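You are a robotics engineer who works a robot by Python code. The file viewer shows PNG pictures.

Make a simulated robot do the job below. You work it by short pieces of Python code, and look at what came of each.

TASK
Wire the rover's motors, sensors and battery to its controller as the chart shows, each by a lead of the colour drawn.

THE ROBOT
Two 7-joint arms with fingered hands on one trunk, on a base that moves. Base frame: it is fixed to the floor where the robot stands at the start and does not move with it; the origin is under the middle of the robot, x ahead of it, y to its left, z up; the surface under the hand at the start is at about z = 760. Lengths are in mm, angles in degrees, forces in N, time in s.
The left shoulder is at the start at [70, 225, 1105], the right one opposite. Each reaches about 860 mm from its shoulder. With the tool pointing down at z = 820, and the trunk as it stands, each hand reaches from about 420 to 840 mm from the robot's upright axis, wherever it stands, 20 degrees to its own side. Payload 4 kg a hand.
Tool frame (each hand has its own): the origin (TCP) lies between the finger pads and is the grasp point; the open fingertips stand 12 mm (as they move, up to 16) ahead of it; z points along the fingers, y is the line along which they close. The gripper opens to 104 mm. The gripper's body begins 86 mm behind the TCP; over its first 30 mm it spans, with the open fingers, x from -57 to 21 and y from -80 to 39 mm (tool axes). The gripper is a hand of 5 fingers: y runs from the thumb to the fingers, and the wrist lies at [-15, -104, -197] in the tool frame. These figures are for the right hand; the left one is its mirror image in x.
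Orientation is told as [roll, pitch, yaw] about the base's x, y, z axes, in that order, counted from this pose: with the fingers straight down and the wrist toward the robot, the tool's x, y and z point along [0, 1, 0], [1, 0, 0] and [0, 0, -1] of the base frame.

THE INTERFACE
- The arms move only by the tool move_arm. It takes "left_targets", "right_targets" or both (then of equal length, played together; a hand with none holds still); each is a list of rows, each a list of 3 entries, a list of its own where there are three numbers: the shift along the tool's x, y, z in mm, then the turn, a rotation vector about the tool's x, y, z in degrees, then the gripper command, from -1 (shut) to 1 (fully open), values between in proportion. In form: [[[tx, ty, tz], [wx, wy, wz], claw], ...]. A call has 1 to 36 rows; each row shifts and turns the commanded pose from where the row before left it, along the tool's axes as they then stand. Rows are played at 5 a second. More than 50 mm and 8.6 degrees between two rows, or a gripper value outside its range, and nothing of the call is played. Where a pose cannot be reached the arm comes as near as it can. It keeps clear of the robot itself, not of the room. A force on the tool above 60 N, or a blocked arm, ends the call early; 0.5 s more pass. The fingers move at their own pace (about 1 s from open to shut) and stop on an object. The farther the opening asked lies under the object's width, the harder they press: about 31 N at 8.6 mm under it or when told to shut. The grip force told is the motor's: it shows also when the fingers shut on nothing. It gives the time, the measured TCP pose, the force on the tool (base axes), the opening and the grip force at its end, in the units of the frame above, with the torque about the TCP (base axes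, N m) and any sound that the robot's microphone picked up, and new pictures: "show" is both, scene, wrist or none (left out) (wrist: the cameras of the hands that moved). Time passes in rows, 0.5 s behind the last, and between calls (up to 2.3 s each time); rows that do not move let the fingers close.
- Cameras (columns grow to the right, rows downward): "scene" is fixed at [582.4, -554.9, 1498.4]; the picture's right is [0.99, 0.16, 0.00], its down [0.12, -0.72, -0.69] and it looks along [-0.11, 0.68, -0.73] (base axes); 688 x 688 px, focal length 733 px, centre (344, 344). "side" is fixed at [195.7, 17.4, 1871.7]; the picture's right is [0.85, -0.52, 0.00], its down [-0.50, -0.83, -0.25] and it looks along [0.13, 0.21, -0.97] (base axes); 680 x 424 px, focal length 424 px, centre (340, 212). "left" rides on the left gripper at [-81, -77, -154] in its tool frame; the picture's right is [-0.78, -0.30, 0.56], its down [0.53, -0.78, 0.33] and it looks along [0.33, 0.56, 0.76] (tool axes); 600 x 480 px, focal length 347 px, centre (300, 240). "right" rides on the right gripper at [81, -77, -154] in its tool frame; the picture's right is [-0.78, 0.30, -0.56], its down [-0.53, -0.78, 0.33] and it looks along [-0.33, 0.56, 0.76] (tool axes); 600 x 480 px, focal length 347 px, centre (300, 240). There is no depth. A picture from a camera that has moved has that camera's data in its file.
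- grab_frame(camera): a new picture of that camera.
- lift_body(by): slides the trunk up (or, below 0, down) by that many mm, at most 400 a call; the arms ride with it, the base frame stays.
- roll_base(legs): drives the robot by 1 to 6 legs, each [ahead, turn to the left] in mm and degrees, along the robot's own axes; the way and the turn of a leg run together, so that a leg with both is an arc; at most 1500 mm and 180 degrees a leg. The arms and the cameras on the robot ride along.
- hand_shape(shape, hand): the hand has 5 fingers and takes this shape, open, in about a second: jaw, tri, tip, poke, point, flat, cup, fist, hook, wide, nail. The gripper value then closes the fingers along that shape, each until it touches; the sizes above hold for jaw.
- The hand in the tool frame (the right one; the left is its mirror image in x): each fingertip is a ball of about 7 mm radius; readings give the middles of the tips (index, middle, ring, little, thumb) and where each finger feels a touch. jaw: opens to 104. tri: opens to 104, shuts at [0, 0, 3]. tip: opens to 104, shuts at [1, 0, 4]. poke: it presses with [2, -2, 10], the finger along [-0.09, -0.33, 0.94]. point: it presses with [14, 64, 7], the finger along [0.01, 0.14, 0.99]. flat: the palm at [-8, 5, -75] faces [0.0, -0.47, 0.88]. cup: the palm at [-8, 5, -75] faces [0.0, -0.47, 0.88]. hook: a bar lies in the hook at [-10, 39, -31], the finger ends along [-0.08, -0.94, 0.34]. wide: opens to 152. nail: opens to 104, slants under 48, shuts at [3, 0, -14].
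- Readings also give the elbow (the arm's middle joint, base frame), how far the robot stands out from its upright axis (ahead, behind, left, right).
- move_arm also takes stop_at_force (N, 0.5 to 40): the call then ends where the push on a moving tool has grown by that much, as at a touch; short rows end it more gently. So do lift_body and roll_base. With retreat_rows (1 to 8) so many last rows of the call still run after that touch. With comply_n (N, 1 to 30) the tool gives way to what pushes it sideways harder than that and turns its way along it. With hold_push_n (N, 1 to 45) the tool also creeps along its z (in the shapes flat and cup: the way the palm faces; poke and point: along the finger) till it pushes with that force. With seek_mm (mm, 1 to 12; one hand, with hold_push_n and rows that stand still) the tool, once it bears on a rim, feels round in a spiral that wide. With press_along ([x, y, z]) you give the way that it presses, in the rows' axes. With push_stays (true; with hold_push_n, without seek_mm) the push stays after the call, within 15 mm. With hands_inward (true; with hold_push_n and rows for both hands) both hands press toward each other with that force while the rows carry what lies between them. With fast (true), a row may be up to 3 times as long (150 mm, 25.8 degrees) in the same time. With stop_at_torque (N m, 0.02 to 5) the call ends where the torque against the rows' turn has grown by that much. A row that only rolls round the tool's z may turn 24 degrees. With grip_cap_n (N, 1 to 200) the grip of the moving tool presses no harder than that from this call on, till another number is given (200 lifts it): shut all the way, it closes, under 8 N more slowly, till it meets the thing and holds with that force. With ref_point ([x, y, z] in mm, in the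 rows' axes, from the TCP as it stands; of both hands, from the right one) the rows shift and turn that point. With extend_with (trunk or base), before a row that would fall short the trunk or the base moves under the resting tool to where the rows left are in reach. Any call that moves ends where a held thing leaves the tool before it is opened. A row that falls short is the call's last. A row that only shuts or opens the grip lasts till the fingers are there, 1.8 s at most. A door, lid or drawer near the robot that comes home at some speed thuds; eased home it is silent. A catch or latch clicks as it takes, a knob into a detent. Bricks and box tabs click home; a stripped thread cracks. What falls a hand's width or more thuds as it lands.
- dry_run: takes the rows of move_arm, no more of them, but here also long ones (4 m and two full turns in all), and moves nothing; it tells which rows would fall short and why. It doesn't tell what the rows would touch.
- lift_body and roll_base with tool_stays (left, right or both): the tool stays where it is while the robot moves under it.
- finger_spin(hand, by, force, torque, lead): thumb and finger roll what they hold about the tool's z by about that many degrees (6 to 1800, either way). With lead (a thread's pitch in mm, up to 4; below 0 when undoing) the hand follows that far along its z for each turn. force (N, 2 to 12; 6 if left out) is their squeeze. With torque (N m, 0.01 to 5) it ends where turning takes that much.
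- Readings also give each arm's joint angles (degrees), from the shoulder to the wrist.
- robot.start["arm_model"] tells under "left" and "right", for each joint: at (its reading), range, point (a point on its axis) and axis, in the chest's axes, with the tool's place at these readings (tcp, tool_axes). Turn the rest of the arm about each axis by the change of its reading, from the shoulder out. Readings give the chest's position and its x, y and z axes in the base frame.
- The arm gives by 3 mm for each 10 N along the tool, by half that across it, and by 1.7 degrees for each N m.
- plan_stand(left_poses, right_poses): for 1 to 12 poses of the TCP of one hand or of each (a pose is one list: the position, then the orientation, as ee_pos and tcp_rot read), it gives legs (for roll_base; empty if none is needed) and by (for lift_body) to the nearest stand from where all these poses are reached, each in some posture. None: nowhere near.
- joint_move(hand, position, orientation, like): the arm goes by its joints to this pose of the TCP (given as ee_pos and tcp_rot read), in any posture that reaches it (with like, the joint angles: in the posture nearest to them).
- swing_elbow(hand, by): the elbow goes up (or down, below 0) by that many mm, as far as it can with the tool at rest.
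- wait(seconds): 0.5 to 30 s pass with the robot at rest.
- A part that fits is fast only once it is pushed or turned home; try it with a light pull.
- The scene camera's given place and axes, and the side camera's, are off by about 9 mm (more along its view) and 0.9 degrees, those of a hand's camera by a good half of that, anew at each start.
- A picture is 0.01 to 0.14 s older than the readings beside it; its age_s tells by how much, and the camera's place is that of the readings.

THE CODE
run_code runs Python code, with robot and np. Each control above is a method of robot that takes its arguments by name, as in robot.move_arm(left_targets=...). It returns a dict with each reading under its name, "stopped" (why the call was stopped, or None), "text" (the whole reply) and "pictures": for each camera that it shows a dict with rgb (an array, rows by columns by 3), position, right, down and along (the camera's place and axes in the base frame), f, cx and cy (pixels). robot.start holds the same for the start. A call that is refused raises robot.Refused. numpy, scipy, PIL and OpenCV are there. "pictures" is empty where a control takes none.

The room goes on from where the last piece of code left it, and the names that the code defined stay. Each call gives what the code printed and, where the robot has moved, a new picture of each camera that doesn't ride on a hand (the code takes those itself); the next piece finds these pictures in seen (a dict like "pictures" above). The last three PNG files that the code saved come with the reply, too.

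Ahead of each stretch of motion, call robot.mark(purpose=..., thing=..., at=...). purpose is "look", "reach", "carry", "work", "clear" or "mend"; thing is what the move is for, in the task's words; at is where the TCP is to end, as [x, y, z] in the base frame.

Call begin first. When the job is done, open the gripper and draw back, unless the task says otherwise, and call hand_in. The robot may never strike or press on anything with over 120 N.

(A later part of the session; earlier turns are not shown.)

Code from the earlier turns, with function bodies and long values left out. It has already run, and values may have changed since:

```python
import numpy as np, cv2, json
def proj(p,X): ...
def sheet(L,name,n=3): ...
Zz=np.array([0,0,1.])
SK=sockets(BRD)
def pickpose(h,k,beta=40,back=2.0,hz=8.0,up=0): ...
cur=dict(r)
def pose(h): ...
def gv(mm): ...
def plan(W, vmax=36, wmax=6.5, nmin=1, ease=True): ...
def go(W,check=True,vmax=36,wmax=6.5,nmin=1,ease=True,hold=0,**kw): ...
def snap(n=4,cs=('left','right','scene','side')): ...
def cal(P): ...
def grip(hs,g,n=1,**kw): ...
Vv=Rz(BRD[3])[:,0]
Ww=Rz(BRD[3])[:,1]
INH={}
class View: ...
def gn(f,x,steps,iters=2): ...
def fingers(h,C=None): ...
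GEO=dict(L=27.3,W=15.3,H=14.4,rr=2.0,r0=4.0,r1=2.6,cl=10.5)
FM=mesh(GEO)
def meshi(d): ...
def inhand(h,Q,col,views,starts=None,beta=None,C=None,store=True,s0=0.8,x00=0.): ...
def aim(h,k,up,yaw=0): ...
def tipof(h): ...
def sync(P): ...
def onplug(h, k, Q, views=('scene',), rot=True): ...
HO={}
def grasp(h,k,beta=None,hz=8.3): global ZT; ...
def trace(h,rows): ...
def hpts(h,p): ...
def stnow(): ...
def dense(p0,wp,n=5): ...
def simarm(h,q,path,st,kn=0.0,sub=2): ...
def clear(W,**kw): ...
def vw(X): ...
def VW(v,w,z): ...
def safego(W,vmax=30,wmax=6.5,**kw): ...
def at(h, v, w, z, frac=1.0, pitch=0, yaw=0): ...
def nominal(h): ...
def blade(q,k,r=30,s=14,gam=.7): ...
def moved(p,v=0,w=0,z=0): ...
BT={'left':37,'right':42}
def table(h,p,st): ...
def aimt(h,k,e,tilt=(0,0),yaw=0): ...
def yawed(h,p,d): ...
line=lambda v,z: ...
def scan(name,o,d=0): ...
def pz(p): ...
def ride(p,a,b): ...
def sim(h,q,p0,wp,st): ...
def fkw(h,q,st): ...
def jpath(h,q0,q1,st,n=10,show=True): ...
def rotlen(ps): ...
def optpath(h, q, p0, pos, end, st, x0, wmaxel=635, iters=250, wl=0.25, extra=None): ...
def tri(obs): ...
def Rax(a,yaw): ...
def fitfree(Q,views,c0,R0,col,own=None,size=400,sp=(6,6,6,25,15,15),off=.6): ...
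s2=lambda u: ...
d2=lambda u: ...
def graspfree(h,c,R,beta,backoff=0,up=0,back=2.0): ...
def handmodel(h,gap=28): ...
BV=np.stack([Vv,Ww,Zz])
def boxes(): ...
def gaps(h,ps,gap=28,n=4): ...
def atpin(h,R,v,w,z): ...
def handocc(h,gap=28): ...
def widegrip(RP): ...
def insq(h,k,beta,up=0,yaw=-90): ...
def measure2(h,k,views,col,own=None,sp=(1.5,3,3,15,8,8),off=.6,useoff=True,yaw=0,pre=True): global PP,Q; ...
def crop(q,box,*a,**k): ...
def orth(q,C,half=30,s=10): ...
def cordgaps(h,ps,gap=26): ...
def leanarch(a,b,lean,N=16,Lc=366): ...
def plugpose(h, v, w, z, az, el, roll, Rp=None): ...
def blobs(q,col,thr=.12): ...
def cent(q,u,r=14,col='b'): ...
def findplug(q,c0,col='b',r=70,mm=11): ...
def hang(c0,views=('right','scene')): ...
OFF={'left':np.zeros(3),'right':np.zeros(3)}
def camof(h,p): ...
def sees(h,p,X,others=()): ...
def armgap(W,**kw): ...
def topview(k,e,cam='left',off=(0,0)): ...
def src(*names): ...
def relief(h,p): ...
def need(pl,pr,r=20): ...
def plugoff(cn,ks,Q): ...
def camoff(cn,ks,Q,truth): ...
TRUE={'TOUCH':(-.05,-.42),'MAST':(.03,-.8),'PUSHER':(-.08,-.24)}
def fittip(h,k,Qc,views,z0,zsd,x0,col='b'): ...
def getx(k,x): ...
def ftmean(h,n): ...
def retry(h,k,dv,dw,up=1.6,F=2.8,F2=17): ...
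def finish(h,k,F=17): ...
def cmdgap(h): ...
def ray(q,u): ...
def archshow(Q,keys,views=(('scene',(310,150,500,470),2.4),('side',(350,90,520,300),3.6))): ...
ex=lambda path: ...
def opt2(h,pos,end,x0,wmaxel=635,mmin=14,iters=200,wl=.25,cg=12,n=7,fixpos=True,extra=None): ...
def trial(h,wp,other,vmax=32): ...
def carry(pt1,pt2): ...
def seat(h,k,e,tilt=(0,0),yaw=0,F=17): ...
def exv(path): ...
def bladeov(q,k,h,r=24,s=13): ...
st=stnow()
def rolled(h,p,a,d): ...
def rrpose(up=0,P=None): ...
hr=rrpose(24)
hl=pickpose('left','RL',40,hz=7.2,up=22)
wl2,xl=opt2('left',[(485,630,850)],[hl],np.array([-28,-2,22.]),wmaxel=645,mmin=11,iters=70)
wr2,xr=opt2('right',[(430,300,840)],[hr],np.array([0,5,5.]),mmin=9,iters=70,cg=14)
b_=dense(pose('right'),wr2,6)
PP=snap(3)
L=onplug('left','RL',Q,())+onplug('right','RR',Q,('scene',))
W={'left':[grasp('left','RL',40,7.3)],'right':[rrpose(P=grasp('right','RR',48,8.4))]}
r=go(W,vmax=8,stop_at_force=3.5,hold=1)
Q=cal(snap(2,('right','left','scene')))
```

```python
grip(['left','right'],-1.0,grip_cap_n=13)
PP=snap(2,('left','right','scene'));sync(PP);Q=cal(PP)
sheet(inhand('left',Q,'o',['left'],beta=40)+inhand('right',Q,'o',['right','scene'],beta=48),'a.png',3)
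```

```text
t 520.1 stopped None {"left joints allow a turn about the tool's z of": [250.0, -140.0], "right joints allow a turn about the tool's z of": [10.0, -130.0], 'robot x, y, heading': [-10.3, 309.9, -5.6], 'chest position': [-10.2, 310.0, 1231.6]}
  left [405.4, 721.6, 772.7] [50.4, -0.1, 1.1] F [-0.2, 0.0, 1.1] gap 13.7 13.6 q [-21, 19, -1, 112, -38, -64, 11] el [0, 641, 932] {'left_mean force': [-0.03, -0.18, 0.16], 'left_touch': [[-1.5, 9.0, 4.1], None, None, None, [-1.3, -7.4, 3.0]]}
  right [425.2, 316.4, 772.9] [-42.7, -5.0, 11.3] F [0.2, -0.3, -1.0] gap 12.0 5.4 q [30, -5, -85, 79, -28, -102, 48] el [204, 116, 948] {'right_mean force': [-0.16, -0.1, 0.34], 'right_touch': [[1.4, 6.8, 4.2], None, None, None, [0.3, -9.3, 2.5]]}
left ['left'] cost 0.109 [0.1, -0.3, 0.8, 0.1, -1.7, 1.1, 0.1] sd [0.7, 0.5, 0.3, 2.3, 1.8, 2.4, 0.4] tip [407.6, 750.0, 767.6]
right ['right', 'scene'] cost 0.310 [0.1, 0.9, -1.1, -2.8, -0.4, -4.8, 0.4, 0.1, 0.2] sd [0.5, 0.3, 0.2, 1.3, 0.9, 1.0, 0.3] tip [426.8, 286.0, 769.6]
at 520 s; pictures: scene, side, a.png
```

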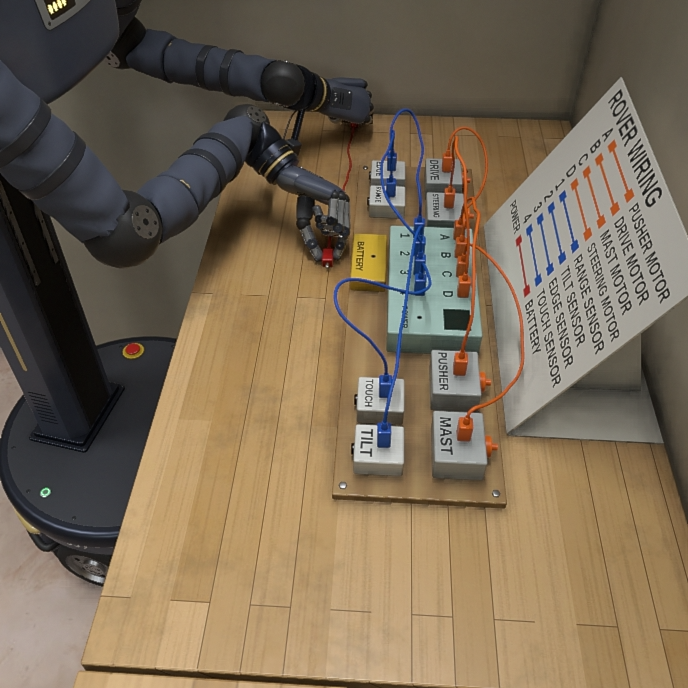

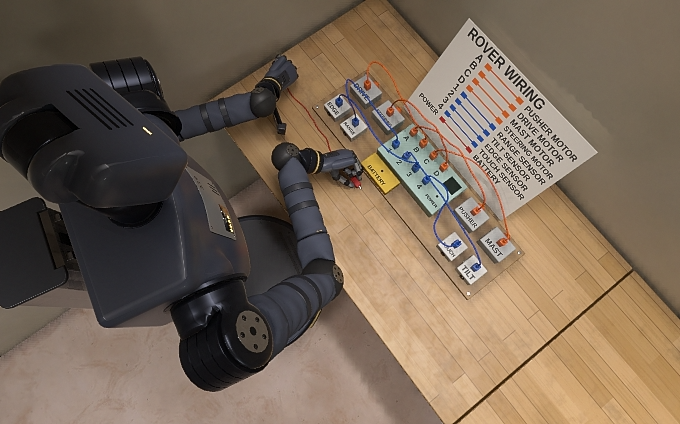

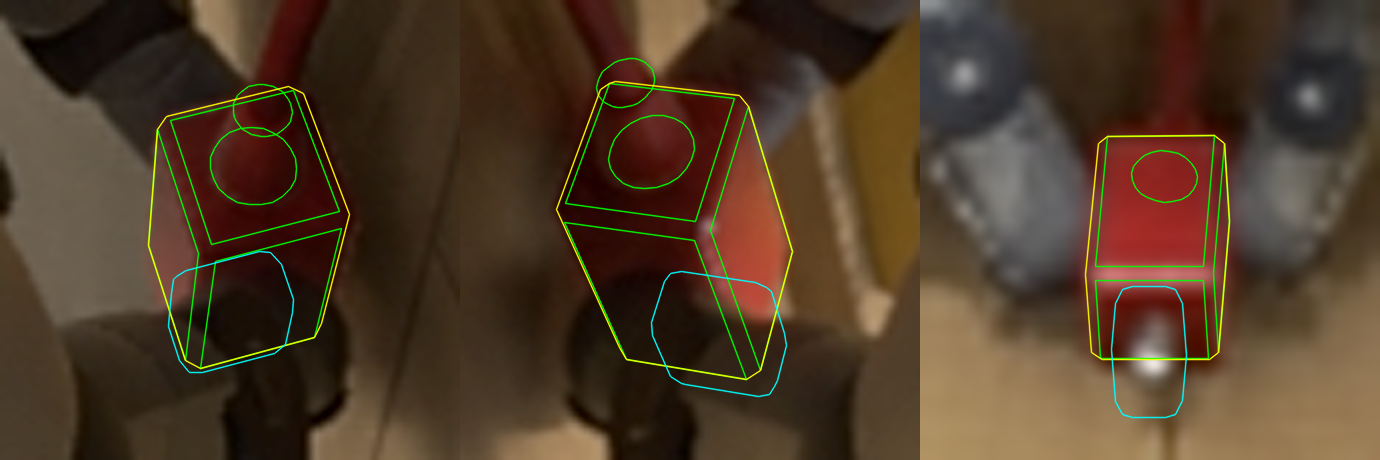

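```python
PINL=23.0
OFF['left']=np.zeros(3);OFF['right']=np.zeros(3);nominal('left');nominal('right')
gl,gr=pose('left'),pose('right');YR=-87
rp=aim('right','POWER',0,YR);table('right',rp,stnow())
WL=[moved(gl,-1,-3,22),at('left',462,640,835,.2),at('left',445,520,860,.6),at('left',438,400,850,.92,yaw=-5),at('left',440,335,825,yaw=-10)]
WR=[moved(gr,-3,3,22),at('right',440,258,835,.18,yaw=YR),at('right',440,205,865,.55,yaw=YR),at('right',462,145,868,.88,yaw=YR),at('right',505,122,858,yaw=YR)]
a_,b_=dense(gl,WL,3),dense(gr,WR,3);print([need(p,q) for p,q in zip(a_,b_)],need(gl,gr),need(WL[-1],rp))
print(cordgaps('left',a_,13),cordgaps('right',b_,13));print(gaps('left',a_[1:],13),gaps('right',b_[1:],13))
W={'left':WL,'right':WR};print(clear(W,vmax=28),armgap(W,vmax=28))
print(sees('left',WL[-1],SK['POWER']+Zz*3,(('right',rp),)),{k:vw(v) for k,v in hpts('left',WL[-1]).items()},{k:vw(v) for k,v in hpts('right',rp).items()})
rows=plan(W,vmax=28)
for h in('left','right'):
    for x_ in simarm(h,cur[h+'_joint angles'],trace(h,rows[h]),stnow())[::3]: print(h,x_[0].round().astype(int).tolist(),vw(x_[1]),round(x_[2]))
```

```text
right -30.0 [4, -25, -8, 91, -65, -55, 111] m -2 el [112, 209, 937] r 137
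   right -15.0 [7, -15, -18, 91, -58, -64, 117] m 8 el [117, 157, 919] r 182
   right 0.0 [11, -6, -28, 91, -50, -73, 124] m 17 el [130, 103, 913] r 234
   right 15.0 [17, 3, -39, 91, -42, -81, 132] m 26 el [151, 52, 919] r 289
   right 30.0 [24, 10, -51, 91, -32, -88, 140] m 27 el [178, 7, 937] r 342
   right 45.0 [33, 16, -64, 91, -22, -93, 150] m 22 el [210, -29, 965] r 389
   right 60.0 [43, 19, -78, 91, -11, -96, 161] m 11 el [244, -54, 1002] r 427
   right 75.0 [54, 20, -92, 91, 1, -97, 172] m 0 el [278, -65, 1044] r 455
   right 90.0 [65, 18, -107, 91, 12, -96, -177] m -5 el [310, -62, 1090] r 472
[361, 359, 357, 350, 343, 337, 318, 302, 289, 279, 271, 265, 258, 251, 246] 363 297
{'C-MAST': 222, 's4-TOUCH': 214, 'B-DRIVE': 152, 'A-PUSHER': 176, 'D-STEERING': 145, 's3-EDGE': 51, 's2-TILT': 150} {'C-MAST': 149, 's4-TOUCH': 46, 'B-DRIVE': 169, 'A-PUSHER': 152, 'D-STEERING': 138, 's3-EDGE': 57, 's2-TILT': 65}
[('table', 16), ('RANGE', 44), ('wall', 46), ('plug RANGE', 53)] [('bat', 14), ('table', 17), ('board', 20), ('ctl', 55)]
21 rows; cam-cam 64 wr-wr 161 cam-other 133 pin-pin [405, 393, 380, 362, 342, 321, 302, 285, 264, 238, 226] 226
   left cam zmin 826 wall gap hand 48 elbow 25 margin 7 q end [-16, -3, 5, 121, 37, -68, 6] el [58, 518, 909]
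   right cam zmin 843 wall gap hand 268 elbow 578 margin 7 q end [5, 4, -42, 107, -48, -88, 129] el [87, 54, 904]
True [28, 21, 17, 16, 18, 21, 26, 32, 39, 48, 58, 68, 81, 94, 108, 122, 128, 126, 117, 109, 104]
(99, 11, 409) {'cam': [367, 391, 1005], 'wr': [362, 492, 969], 'pin': [440, 336, 825], 'lit': [464, 392, 829], 'heel': [449, 443, 883], 'kn': [483, 379, 885]} {'cam': [515, 181, 1013], 'wr': [422, 198, 963], 'pin': [586, 102, 840], 'lit': [528, 85, 835], 'heel': [472, 106, 882], 'kn': [530, 64, 892]}
left [-21, 19, -1, 114, -37, -66, 9] [62, 642, 933] 30
left [-21, 20, 5, 127, -18, -75, 4] [63, 646, 935] 17
left [-19, 18, 9, 133, -3, -80, 4] [67, 633, 929] 11
left [-18, 13, 12, 136, 9, -83, 8] [68, 609, 920] 8
left [-17, 8, 13, 136, 19, -81, 10] [62, 583, 915] 8
left [-18, 4, 12, 133, 29, -77, 11] [55, 557, 912] 11
left [-17, -1, 8, 125, 35, -71, 8] [54, 528, 910] 19
right [30, -6, -84, 81, -27, -104, 46] [217, 95, 950] 11
right [24, -3, -76, 94, -37, -108, 51] [188, 83, 934] 7
right [17, -1, -69, 102, -46, -106, 61] [153, 77, 919] 9
right [13, 2, -64, 108, -49, -105, 75] [129, 65, 912] 10
right [9, 5, -59, 112, -51, -102, 91] [102, 54, 907] 13
right [5, 7, -53, 114, -51, -97, 107] [80, 46, 904] 18
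right [4, 6, -45, 111, -49, -91, 123] [78, 50, 904] 24
at 520 s; pictures: scene, side
```

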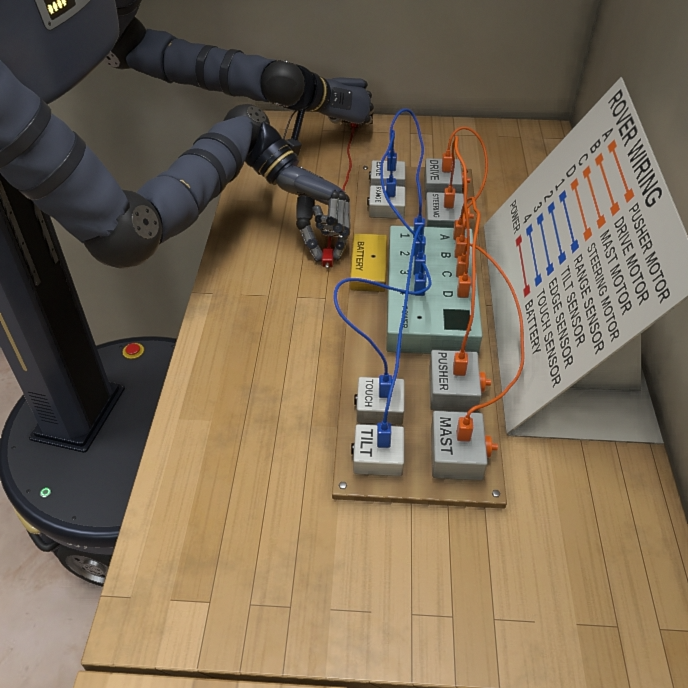

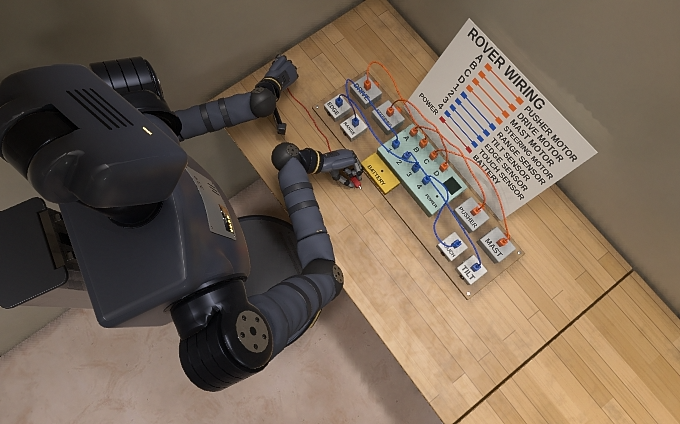

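```python
WL[-2]=at('left',440,410,850,.92,yaw=-5);WL[-1]=at('left',445,350,822,yaw=-10)
W={'left':WL,'right':WR}
robot.mark(purpose='carry',thing='red lead to POWER socket and battery',at=rp[0].tolist())
safego(W,vmax=26,hold=1);print(vw(np.array(cur['left_elbow'])))
PP=snap(3);sync(PP);Q=cal(PP)
L=inhand('right',Q,'o',['right','left','scene'],[np.zeros(6)],beta=48)+inhand('left',Q,'o',['left','scene'],[np.zeros(6)],beta=40)
sheet(L,'b.png',3)
sheet([crop(Q['scene'],(220,100,500,400),2.1),crop(Q['side'],(280,70,500,270),3),crop(Q['left'],(0,0,600,480),1.1),crop(Q['right'],(0,0,600,480),1.1)],'a.png',2)
```

```text
22 rows; cam-cam 64 wr-wr 162 cam-other 134 pin-pin [405, 394, 382, 365, 345, 325, 308, 294, 280, 260, 242] 239
   left cam zmin 825 wall gap hand 48 elbow 25 margin 7 q end [-15, -1, 7, 120, 39, -68, 5] el [62, 526, 908]
   right cam zmin 841 wall gap hand 267 elbow 578 margin 7 q end [5, 4, -42, 107, -48, -88, 129] el [87, 55, 904]
t 525.2 stopped None {"left joints allow a turn about the tool's z of": [200.0, -50.0], "right joints allow a turn about the tool's z of": [40.0, -210.0], 'robot x, y, heading': [-10.3, 309.9, -5.6], 'chest position': [-10.2, 310.1, 1231.7]}
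  left [411.0, 393.5, 824.6] [-40.2, 0.0, -4.4] F [0.0, 0.1, 0.4] gap 13.7 12.7 q [-16, 13, -2, 120, 41, -58, 18] el [16, 607, 917] {'left_touch': [[-0.6, 9.0, 3.6], None, None, None, [-0.4, -7.4, 3.1]]}
  right [488.3, 166.8, 858.5] [47.7, -0.1, -82.0] F [0.1, 0.1, -0.3] gap 10.5 6.2 q [8, 7, -45, 107, -45, -91, 131] el [92, 49, 906] {'right_touch': [[1.1, 6.5, 3.4], None, None, None, [-0.1, -9.0, 4.2]]}
[72, 603, 917]
right ['right', 'left', 'scene'] cost 0.278 [0.9, 0.6, -1.9, -5.0, 0.8, -3.5, 0.9, -1.0, 0.7, 0.1, -0.0] sd [0.3, 0.2, 0.2, 0.8, 0.4, 0.6, 0.2] tip [493.2, 168.7, 828.4]
left ['left', 'scene'] cost 0.467 [0.7, 0.6, 1.4, 2.6, -1.0, -3.2, 0.4, -0.1, 0.5] sd [0.4, 0.2, 0.1, 1.1, 0.6, 1.0, 0.2] tip [410.2, 387.2, 794.7]
at 525 s; pictures: scene, side, b.png, a.png
```

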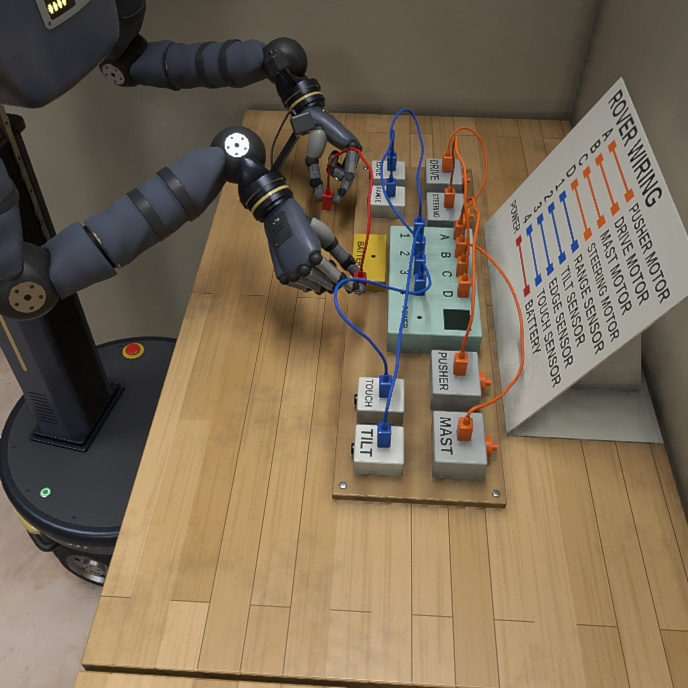

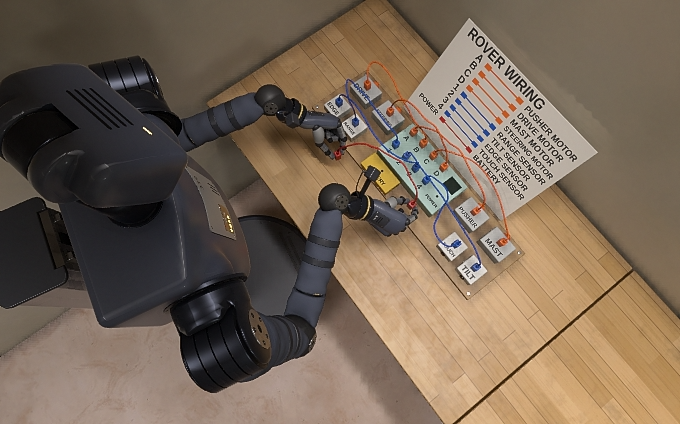

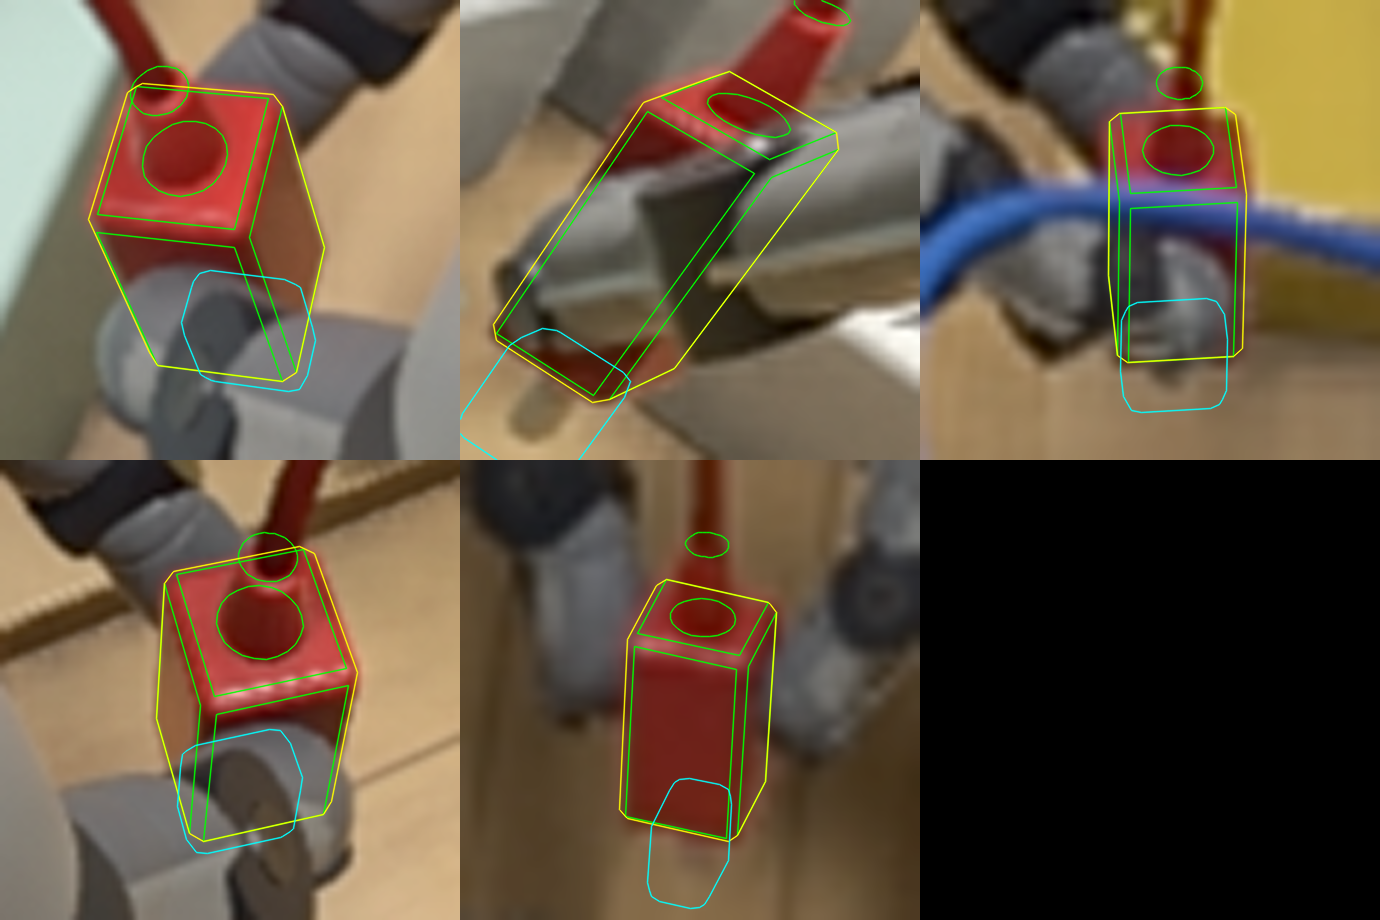

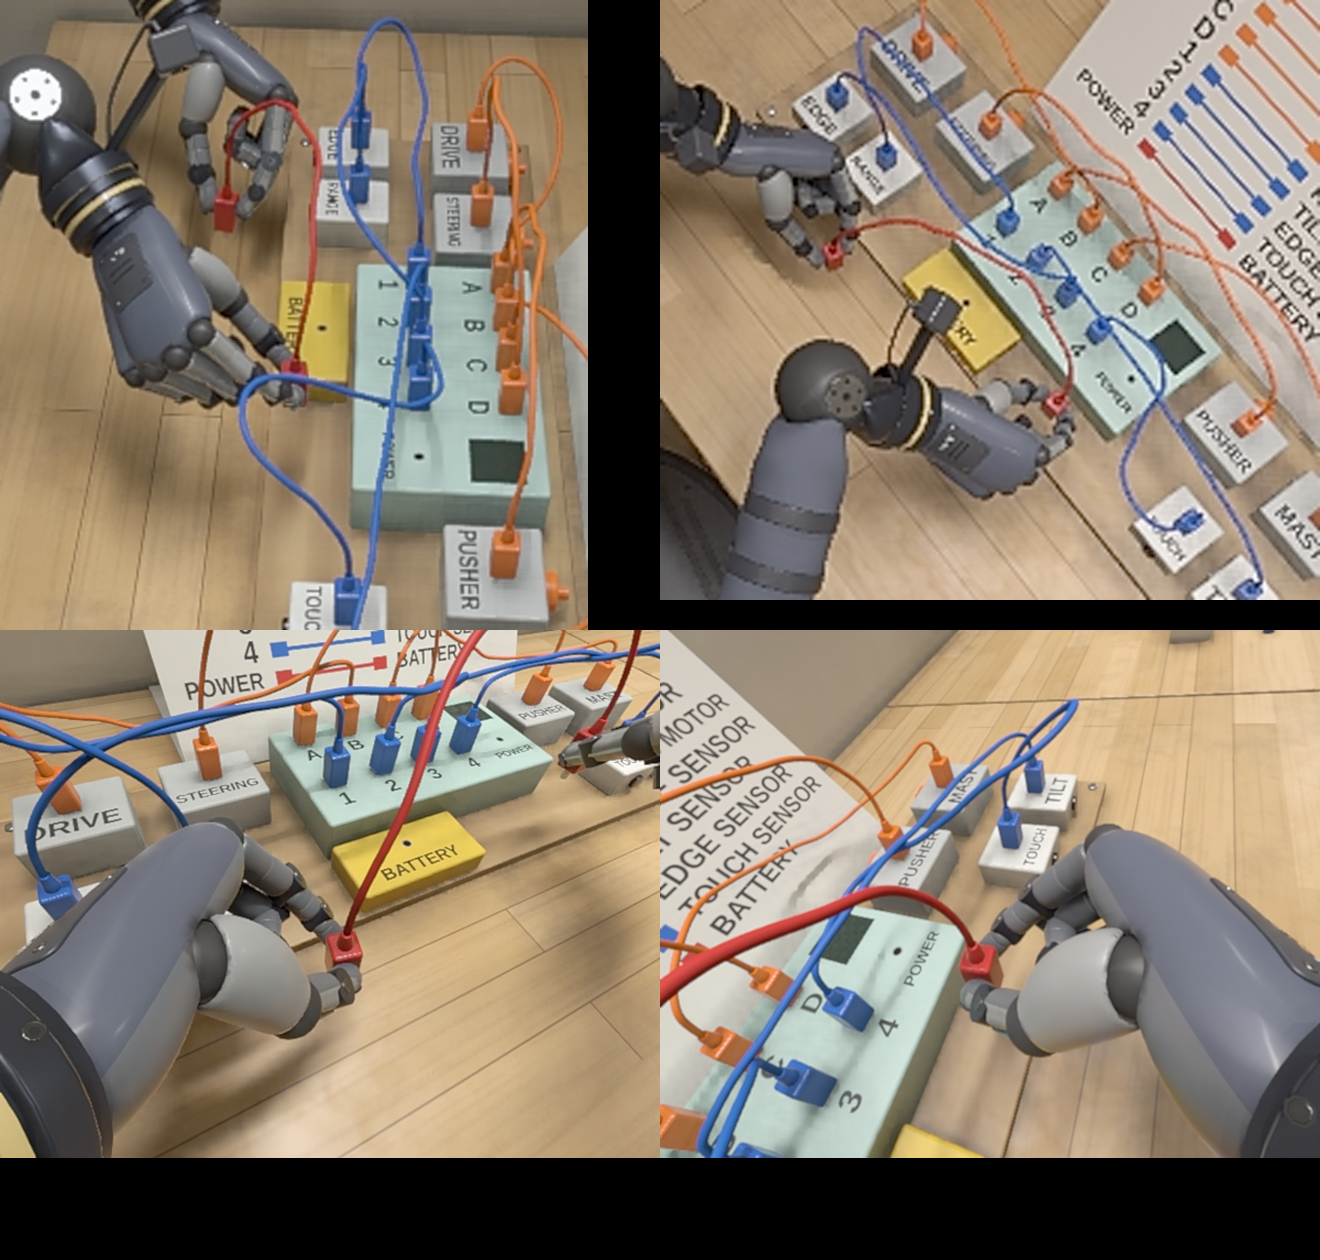

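```python
def aimr(h,k,e,yaw,tilt=(0,0)): return aimt(h,k,(e[0],e[1],e[2]-(26-PINL)),tilt,yaw)
def plugyaw(h):
    g=tipof(h)[1][:,1];return np.degrees(np.arctan2(g@Ww,g@Vv))
YP=plugyaw('right');print(YP)
HOLEP=PP
WR=[aimr('right','POWER',(-35,10,10),YP),aimr('right','POWER',(-8,1,7),YP),aimr('right','POWER',(0,0,6),YP)]
b_=dense(pose('right'),WR,4);print(gaps('right',b_,13),cordgaps('right',b_,13),need(pose('left'),WR[-1]))
r=go({'right':WR},vmax=12,stop_at_force=2.5,hold=3)
PP=snap(4);sync(PP);Q=cal(PP)
sheet([crop(Q['scene'],(300,200,480,400),3.1),crop(Q['side'],(350,120,490,250),4.4),crop(Q['left'],(330,0,600,200),2.4),crop(Q['right'],(0,0,600,480),1.1)],'a.png',2)
sheet([blade(cal(HOLEP)['left'],'POWER',r=20,s=14),blade(Q['left'],'POWER',r=20,s=14),blade(Q['scene'],'POWER',r=20,s=14)],'b.png',3)
```

```text
-82.1625862170969
[('plug s4', 19), ('relief s4', 20), ('ctl', 25), ('PUSHER', 49)] {'C-MAST': 94, 's4-TOUCH': 0, 'B-DRIVE': 128, 'A-PUSHER': 79, 'D-STEERING': 67, 's3-EDGE': 61, 's2-TILT': 5} 305
t 529.4 stopped None {"right joints allow a turn about the tool's z of": [30.0, -360.0], 'robot x, y, heading': [-10.3, 309.9, -5.6], 'chest position': [-10.1, 310.0, 1232.3]}
  left [411.1, 393.6, 824.6] [-40.1, 0.1, -4.4] F [0.6, -0.1, 0.7] gap 12.8 13.5 q [-16, 13, -2, 120, 41, -58, 18] el [18, 606, 917] {'left_mean force': [0.0, -0.18, -0.09], 'left_touch': [[-0.8, 8.6, 3.3], None, None, None, [-0.3, -7.7, 3.5]]}
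  right [570.7, 157.3, 845.0] [47.6, -3.3, -81.8] F [-0.4, 0.4, -0.8] gap 9.7 5.9 q [18, 4, -43, 90, -42, -84, 133] el [156, 58, 928] {'right_mean force': [-0.04, -0.09, 0.09], 'right_touch': [[-0.1, 7.2, 3.9], None, None, None, [-0.3, -10.0, 3.4]]}
at 529 s; pictures: scene, side, a.png, b.png
```

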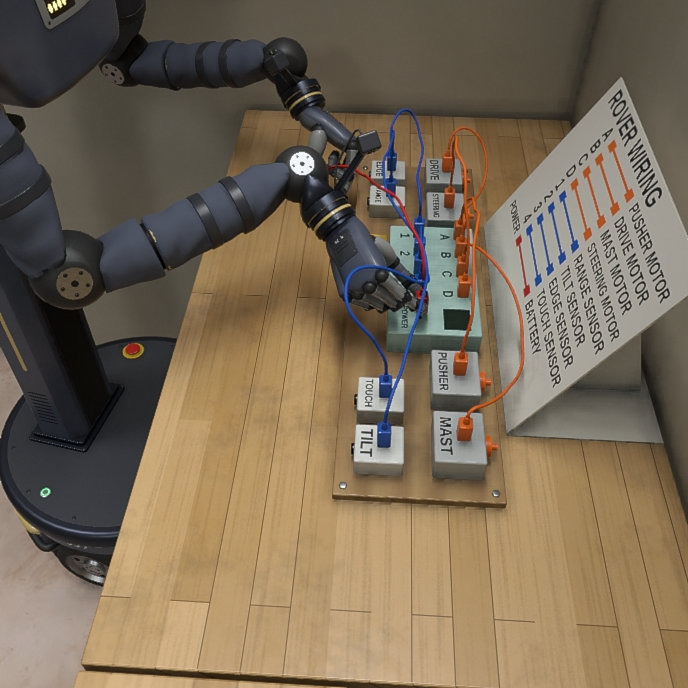

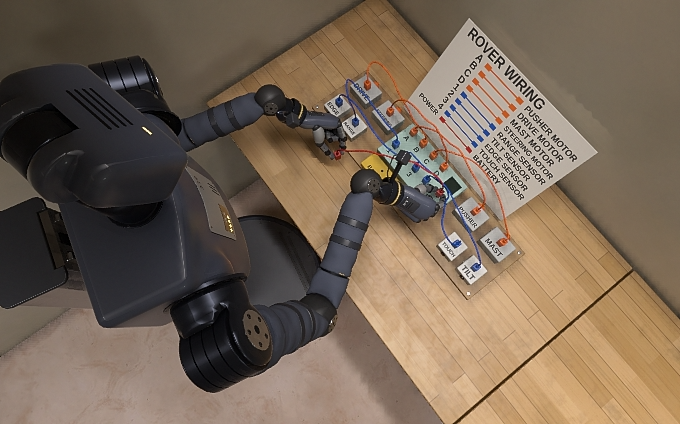

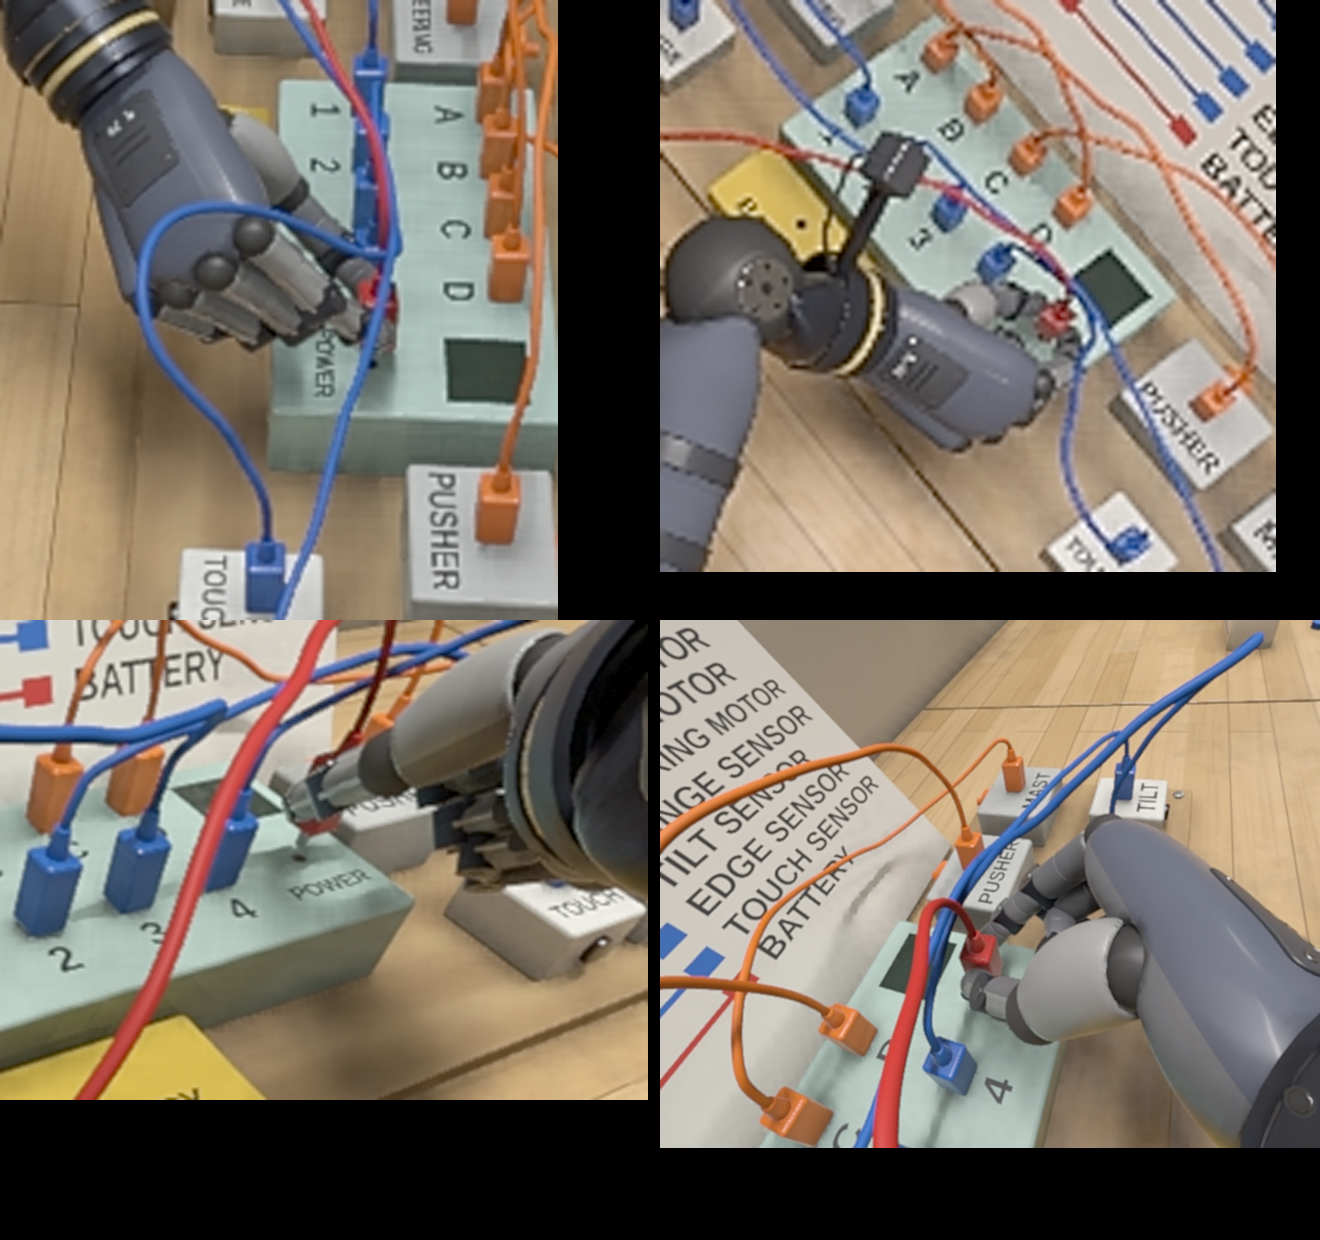

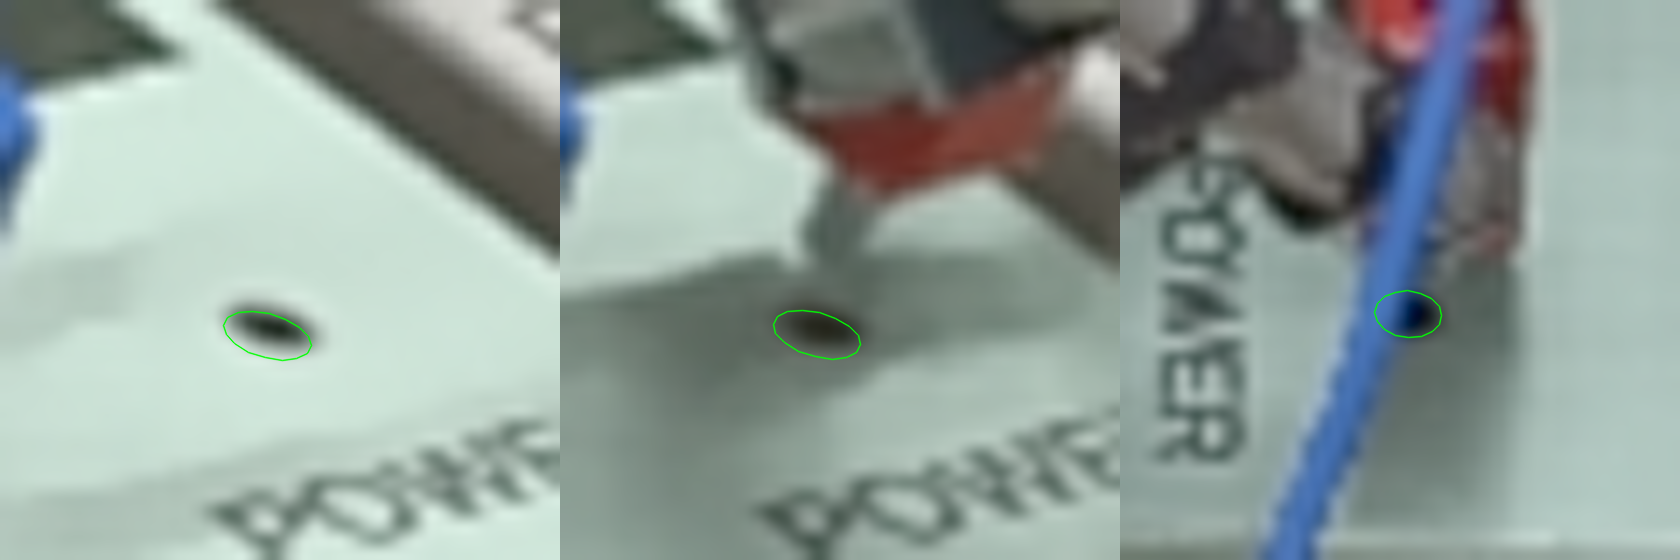

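```python
def fitred(h,k,Qc,views,x0,yaw0,zsd=3,occ=None):
    def get(x):
        a=-Zz+np.tan(np.radians(x[3]))*Vv+np.tan(np.radians(x[4]))*Ww;R=Rax(a,yaw0+x[5]);return SK[k]+VW(*x[:3])-PINL*R[:,0],R
    x=np.r_[x0,0.6];VS=[View(Qc[v],v,get(x)[0],'o',fingers(h,cur) if v==h else handocc(h,13)) for v in views]
    def f(x):
        c,R=get(x);return np.concatenate([v.res(c,R,meshi(x[6]) if v.cn==h else FM)/(70 if v.cn==h else 40) for v in VS]+[[(x[2]-x0[2])/zsd,(x[6]-.7)/.4],x[3:6]/6])
    for mar in(5,3.5,2.5,2,2):
        c,R=get(x)
        for v in VS: v.prep(c,R,meshi(x[6]) if v.cn==h else FM,GEO,mar if v.k>1.2 else 2)
        x,sd,_=gn(f,x,np.array([.2,.2,.2,.6,.6,.8,.2]),2)
    c,R=get(x);print(views,'tip',x[:3].round(2),'tilt,yaw',x[3:6].round(1),'infl',x[6].round(2),'sd',sd.round(1),'centre',(BV@(c-SK[k])).round(2))
    return x,[v.show(c,R,meshi(x[6]) if v.cn==h else FM,440) for v in VS],(c,R)
def pinov(q,k,c,R,r=20,s=14,gam=.7,rad=2.4):
    im=blade(q,k,r=r,s=s,gam=gam).copy();u=proj(q,SK[k]+Zz*4);o=np.array([int(u[0])-r,int(u[1])-r]);d=c-q['position'];n=np.cross(R[:,0],d);n/=np.linalg.norm(n)
    for sg in(-1,1): cv2.polylines(im,[np.round((proj(q,np.array([c+R[:,0]*13.65+sg*rad*n,c+R[:,0]*PINL+sg*rad*n]))-o)*s).astype(np.int32)],False,(0,255,255),1,cv2.LINE_AA)
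    cv2.circle(im,tuple(np.round((proj(q,c+R[:,0]*PINL)-o)*s).astype(int)),3,(0,255,255),-1);return im
def holeuv(q,k,r=5):
    u=proj(q,SK[k]);x,y=int(u[0]),int(u[1]);g=q['rgb'][y-r:y+r+1,x-r:x+r+1].astype(float).sum(2);m=np.clip(np.median(g)*.85-g,0,None);yy,xx=np.mgrid[-r:r+1,-r:r+1]
    return np.array([x+.5+(m*xx).sum()/m.sum(),y+.5+(m*yy).sum()/m.sum()])
def holefix(q,k,uv=None):
    uv=holeuv(q,k) if uv is None else uv;d=SK[k]-q['position'];L_=d@q['along'];du=uv-proj(q,SK[k]);off=(du[0]*q['right']+du[1]*q['down'])*L_/q['f'];q=dict(q);q['position']=q['position']-off;print('hole offset px',du.round(2),'mm',(BV@off).round(2));return q
TRUE.update({'D':(-.2,.3)})
plugoff('scene',['s4','D','C','s3','PUSHER'],Q)
Qc=dict(Q);d=camoff('right',['s4','D','C','PUSHER'],Q,TRUE);Qc['right']=dict(Q['right']);Qc['right']['position']=Q['right']['position']-d
Qc['left']=holefix(Q['left'],'POWER')
x,L,(c,R)=fitred('right','POWER',Qc,['right','left'],np.array([0,0,6,0,0,0.]),YP)
x1,L1,_=fitred('right','POWER',Qc,['right','left','scene'],np.array([0,0,6,0,0,0.]),YP)
sheet(L1+[pinov(Qc['left'],'POWER',c,R,r=16),pinov(Qc['scene'],'POWER',c,R,r=16)],'a.png',3)
```

```text
scene s4 appears at v,w [0.38 0.07]
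scene D appears at v,w [-0.26  0.08]
scene C appears at v,w [0. 0.]
scene s3 appears at v,w [ 0.21 -0.56]
scene PUSHER appears at v,w [-0.09 -0.23]
right offset [ 0.78 -0.64  0.43] [0.08 0.04 0.13]
hole offset px [ 0.34 -0.54] mm [ 0.25 -0.49  0.36]
['right', 'left'] tip [0.62 2.38 5.41] tilt,yaw [ 0.9  1.7 -2.9] infl 0.46 sd [0.3 0.3 0.2 0.5 0.4 1.  0.1] centre [ 0.25  1.69 28.4 ]
['right', 'left', 'scene'] tip [0.61 2.44 5.26] tilt,yaw [ 0.4  2.7 -2.2] infl 0.32 sd [0.2 0.3 0.1 0.4 0.5 0.7 0.1] centre [ 0.45  1.37 28.23]
at 529 s; pictures: a.png
```

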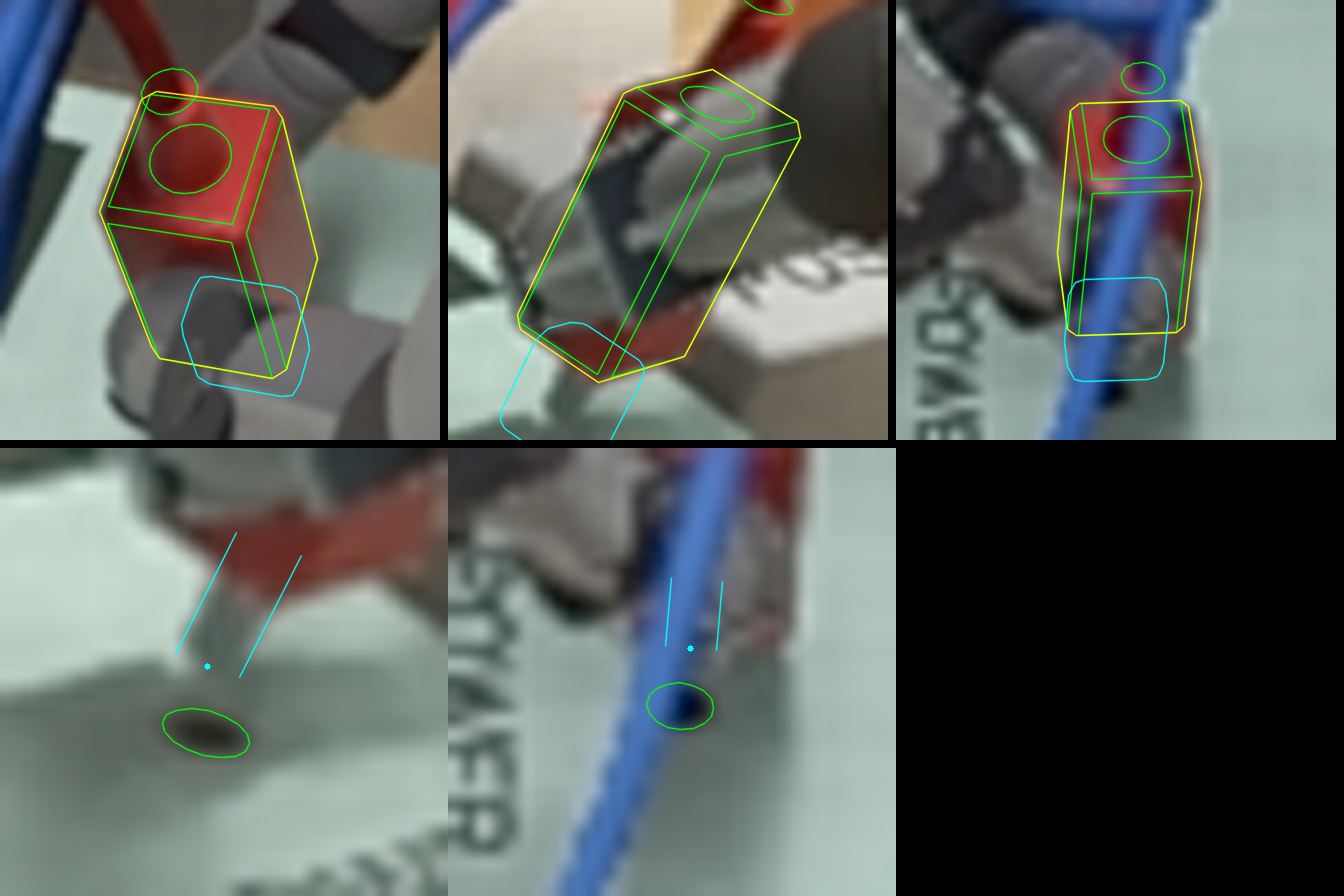

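```python
PINL=23.5
def setred(h,c,R):
    P_,R_=pose(h);INH[h]=(R_.T@(c-P_),R_.T@R,INH[h][2])
sync(PP);c=c+VW(0,-0.1,0);setred('right',c,R);YP=plugyaw('right')
r=go({'right':[aimr('right','POWER',(0,0,2.2),YP)]},vmax=4,wmax=2,stop_at_force=2.5,hold=3)
def measR(z):
    global PP,Q,Qc
    PP=snap(5);sync(PP);Q=cal(PP)
    Qc=dict(Q);d=camoff('right',['s4','D','C','PUSHER'],Q,TRUE);Qc['right']=dict(Q['right']);Qc['right']['position']=Q['right']['position']-d
    Qc['left']=holefix(Q['left'],'POWER')
    x,L,(c,R)=fitred('right','POWER',Qc,['right','left'],np.array([0,0,z,0,0,0.]),YP)
    x1,L1,_=fitred('right','POWER',Qc,['right','left','scene'],np.array([0,0,z,0,0,0.]),YP)
    sheet(L+[pinov(Qc['left'],'POWER',c,R,r=16),blade(Qc['left'],'POWER',r=16,s=14),pinov(Qc['scene'],'POWER',c,R,r=16)],'a.png',3);return x,c,R
x,c,R=measR(2.2)
```

```text
t 530.4 stopped None {"right joints allow a turn about the tool's z of": [30.0, -360.0], 'robot x, y, heading': [-10.3, 309.9, -5.6], 'chest position': [-10.1, 309.9, 1232.3]}
  left [411.1, 393.6, 824.6] [-40.1, 0.1, -4.4] F [-0.3, -0.4, 0.7] gap 13.3 13.0 q [-16, 13, -2, 120, 41, -58, 18] el [18, 606, 917] {'left_mean force': [0.12, -0.18, -0.19], 'left_touch': [[-0.8, 9.2, 3.1], None, None, None, [-0.1, -6.7, 2.5]]}
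  right [571.5, 154.9, 842.3] [46.4, -4.8, -81.7] F [-0.4, 0.1, -0.1] gap 10.6 6.4 q [19, 4, -43, 88, -43, -85, 132] el [157, 60, 923] {'right_mean force': [0.2, 0.22, -0.01], 'right_touch': [[1.0, 7.3, 3.9], None, None, None, [-1.2, -9.0, 3.5]]}
right offset [ 0.93 -0.79  1.45] [0.08 0.03 0.13]
hole offset px [ 1.11 -1.05] mm [ 0.28 -1.36  0.73]
['right', 'left'] tip [-0.43 -0.7   0.82] tilt,yaw [-0.8 -0.5  1.7] infl 0.4 sd [0.3 0.4 0.2 0.5 0.7 0.8 0.1] centre [-0.1  -0.51 24.31]
['right', 'left', 'scene'] tip [-0.88 -0.04  1.05] tilt,yaw [-1.3  0.4  2.8] infl 0.39 sd [0.3 0.3 0.1 0.5 0.6 0.8 0.1] centre [-0.33 -0.2  24.54]
at 530 s; pictures: scene, side, a.png
```

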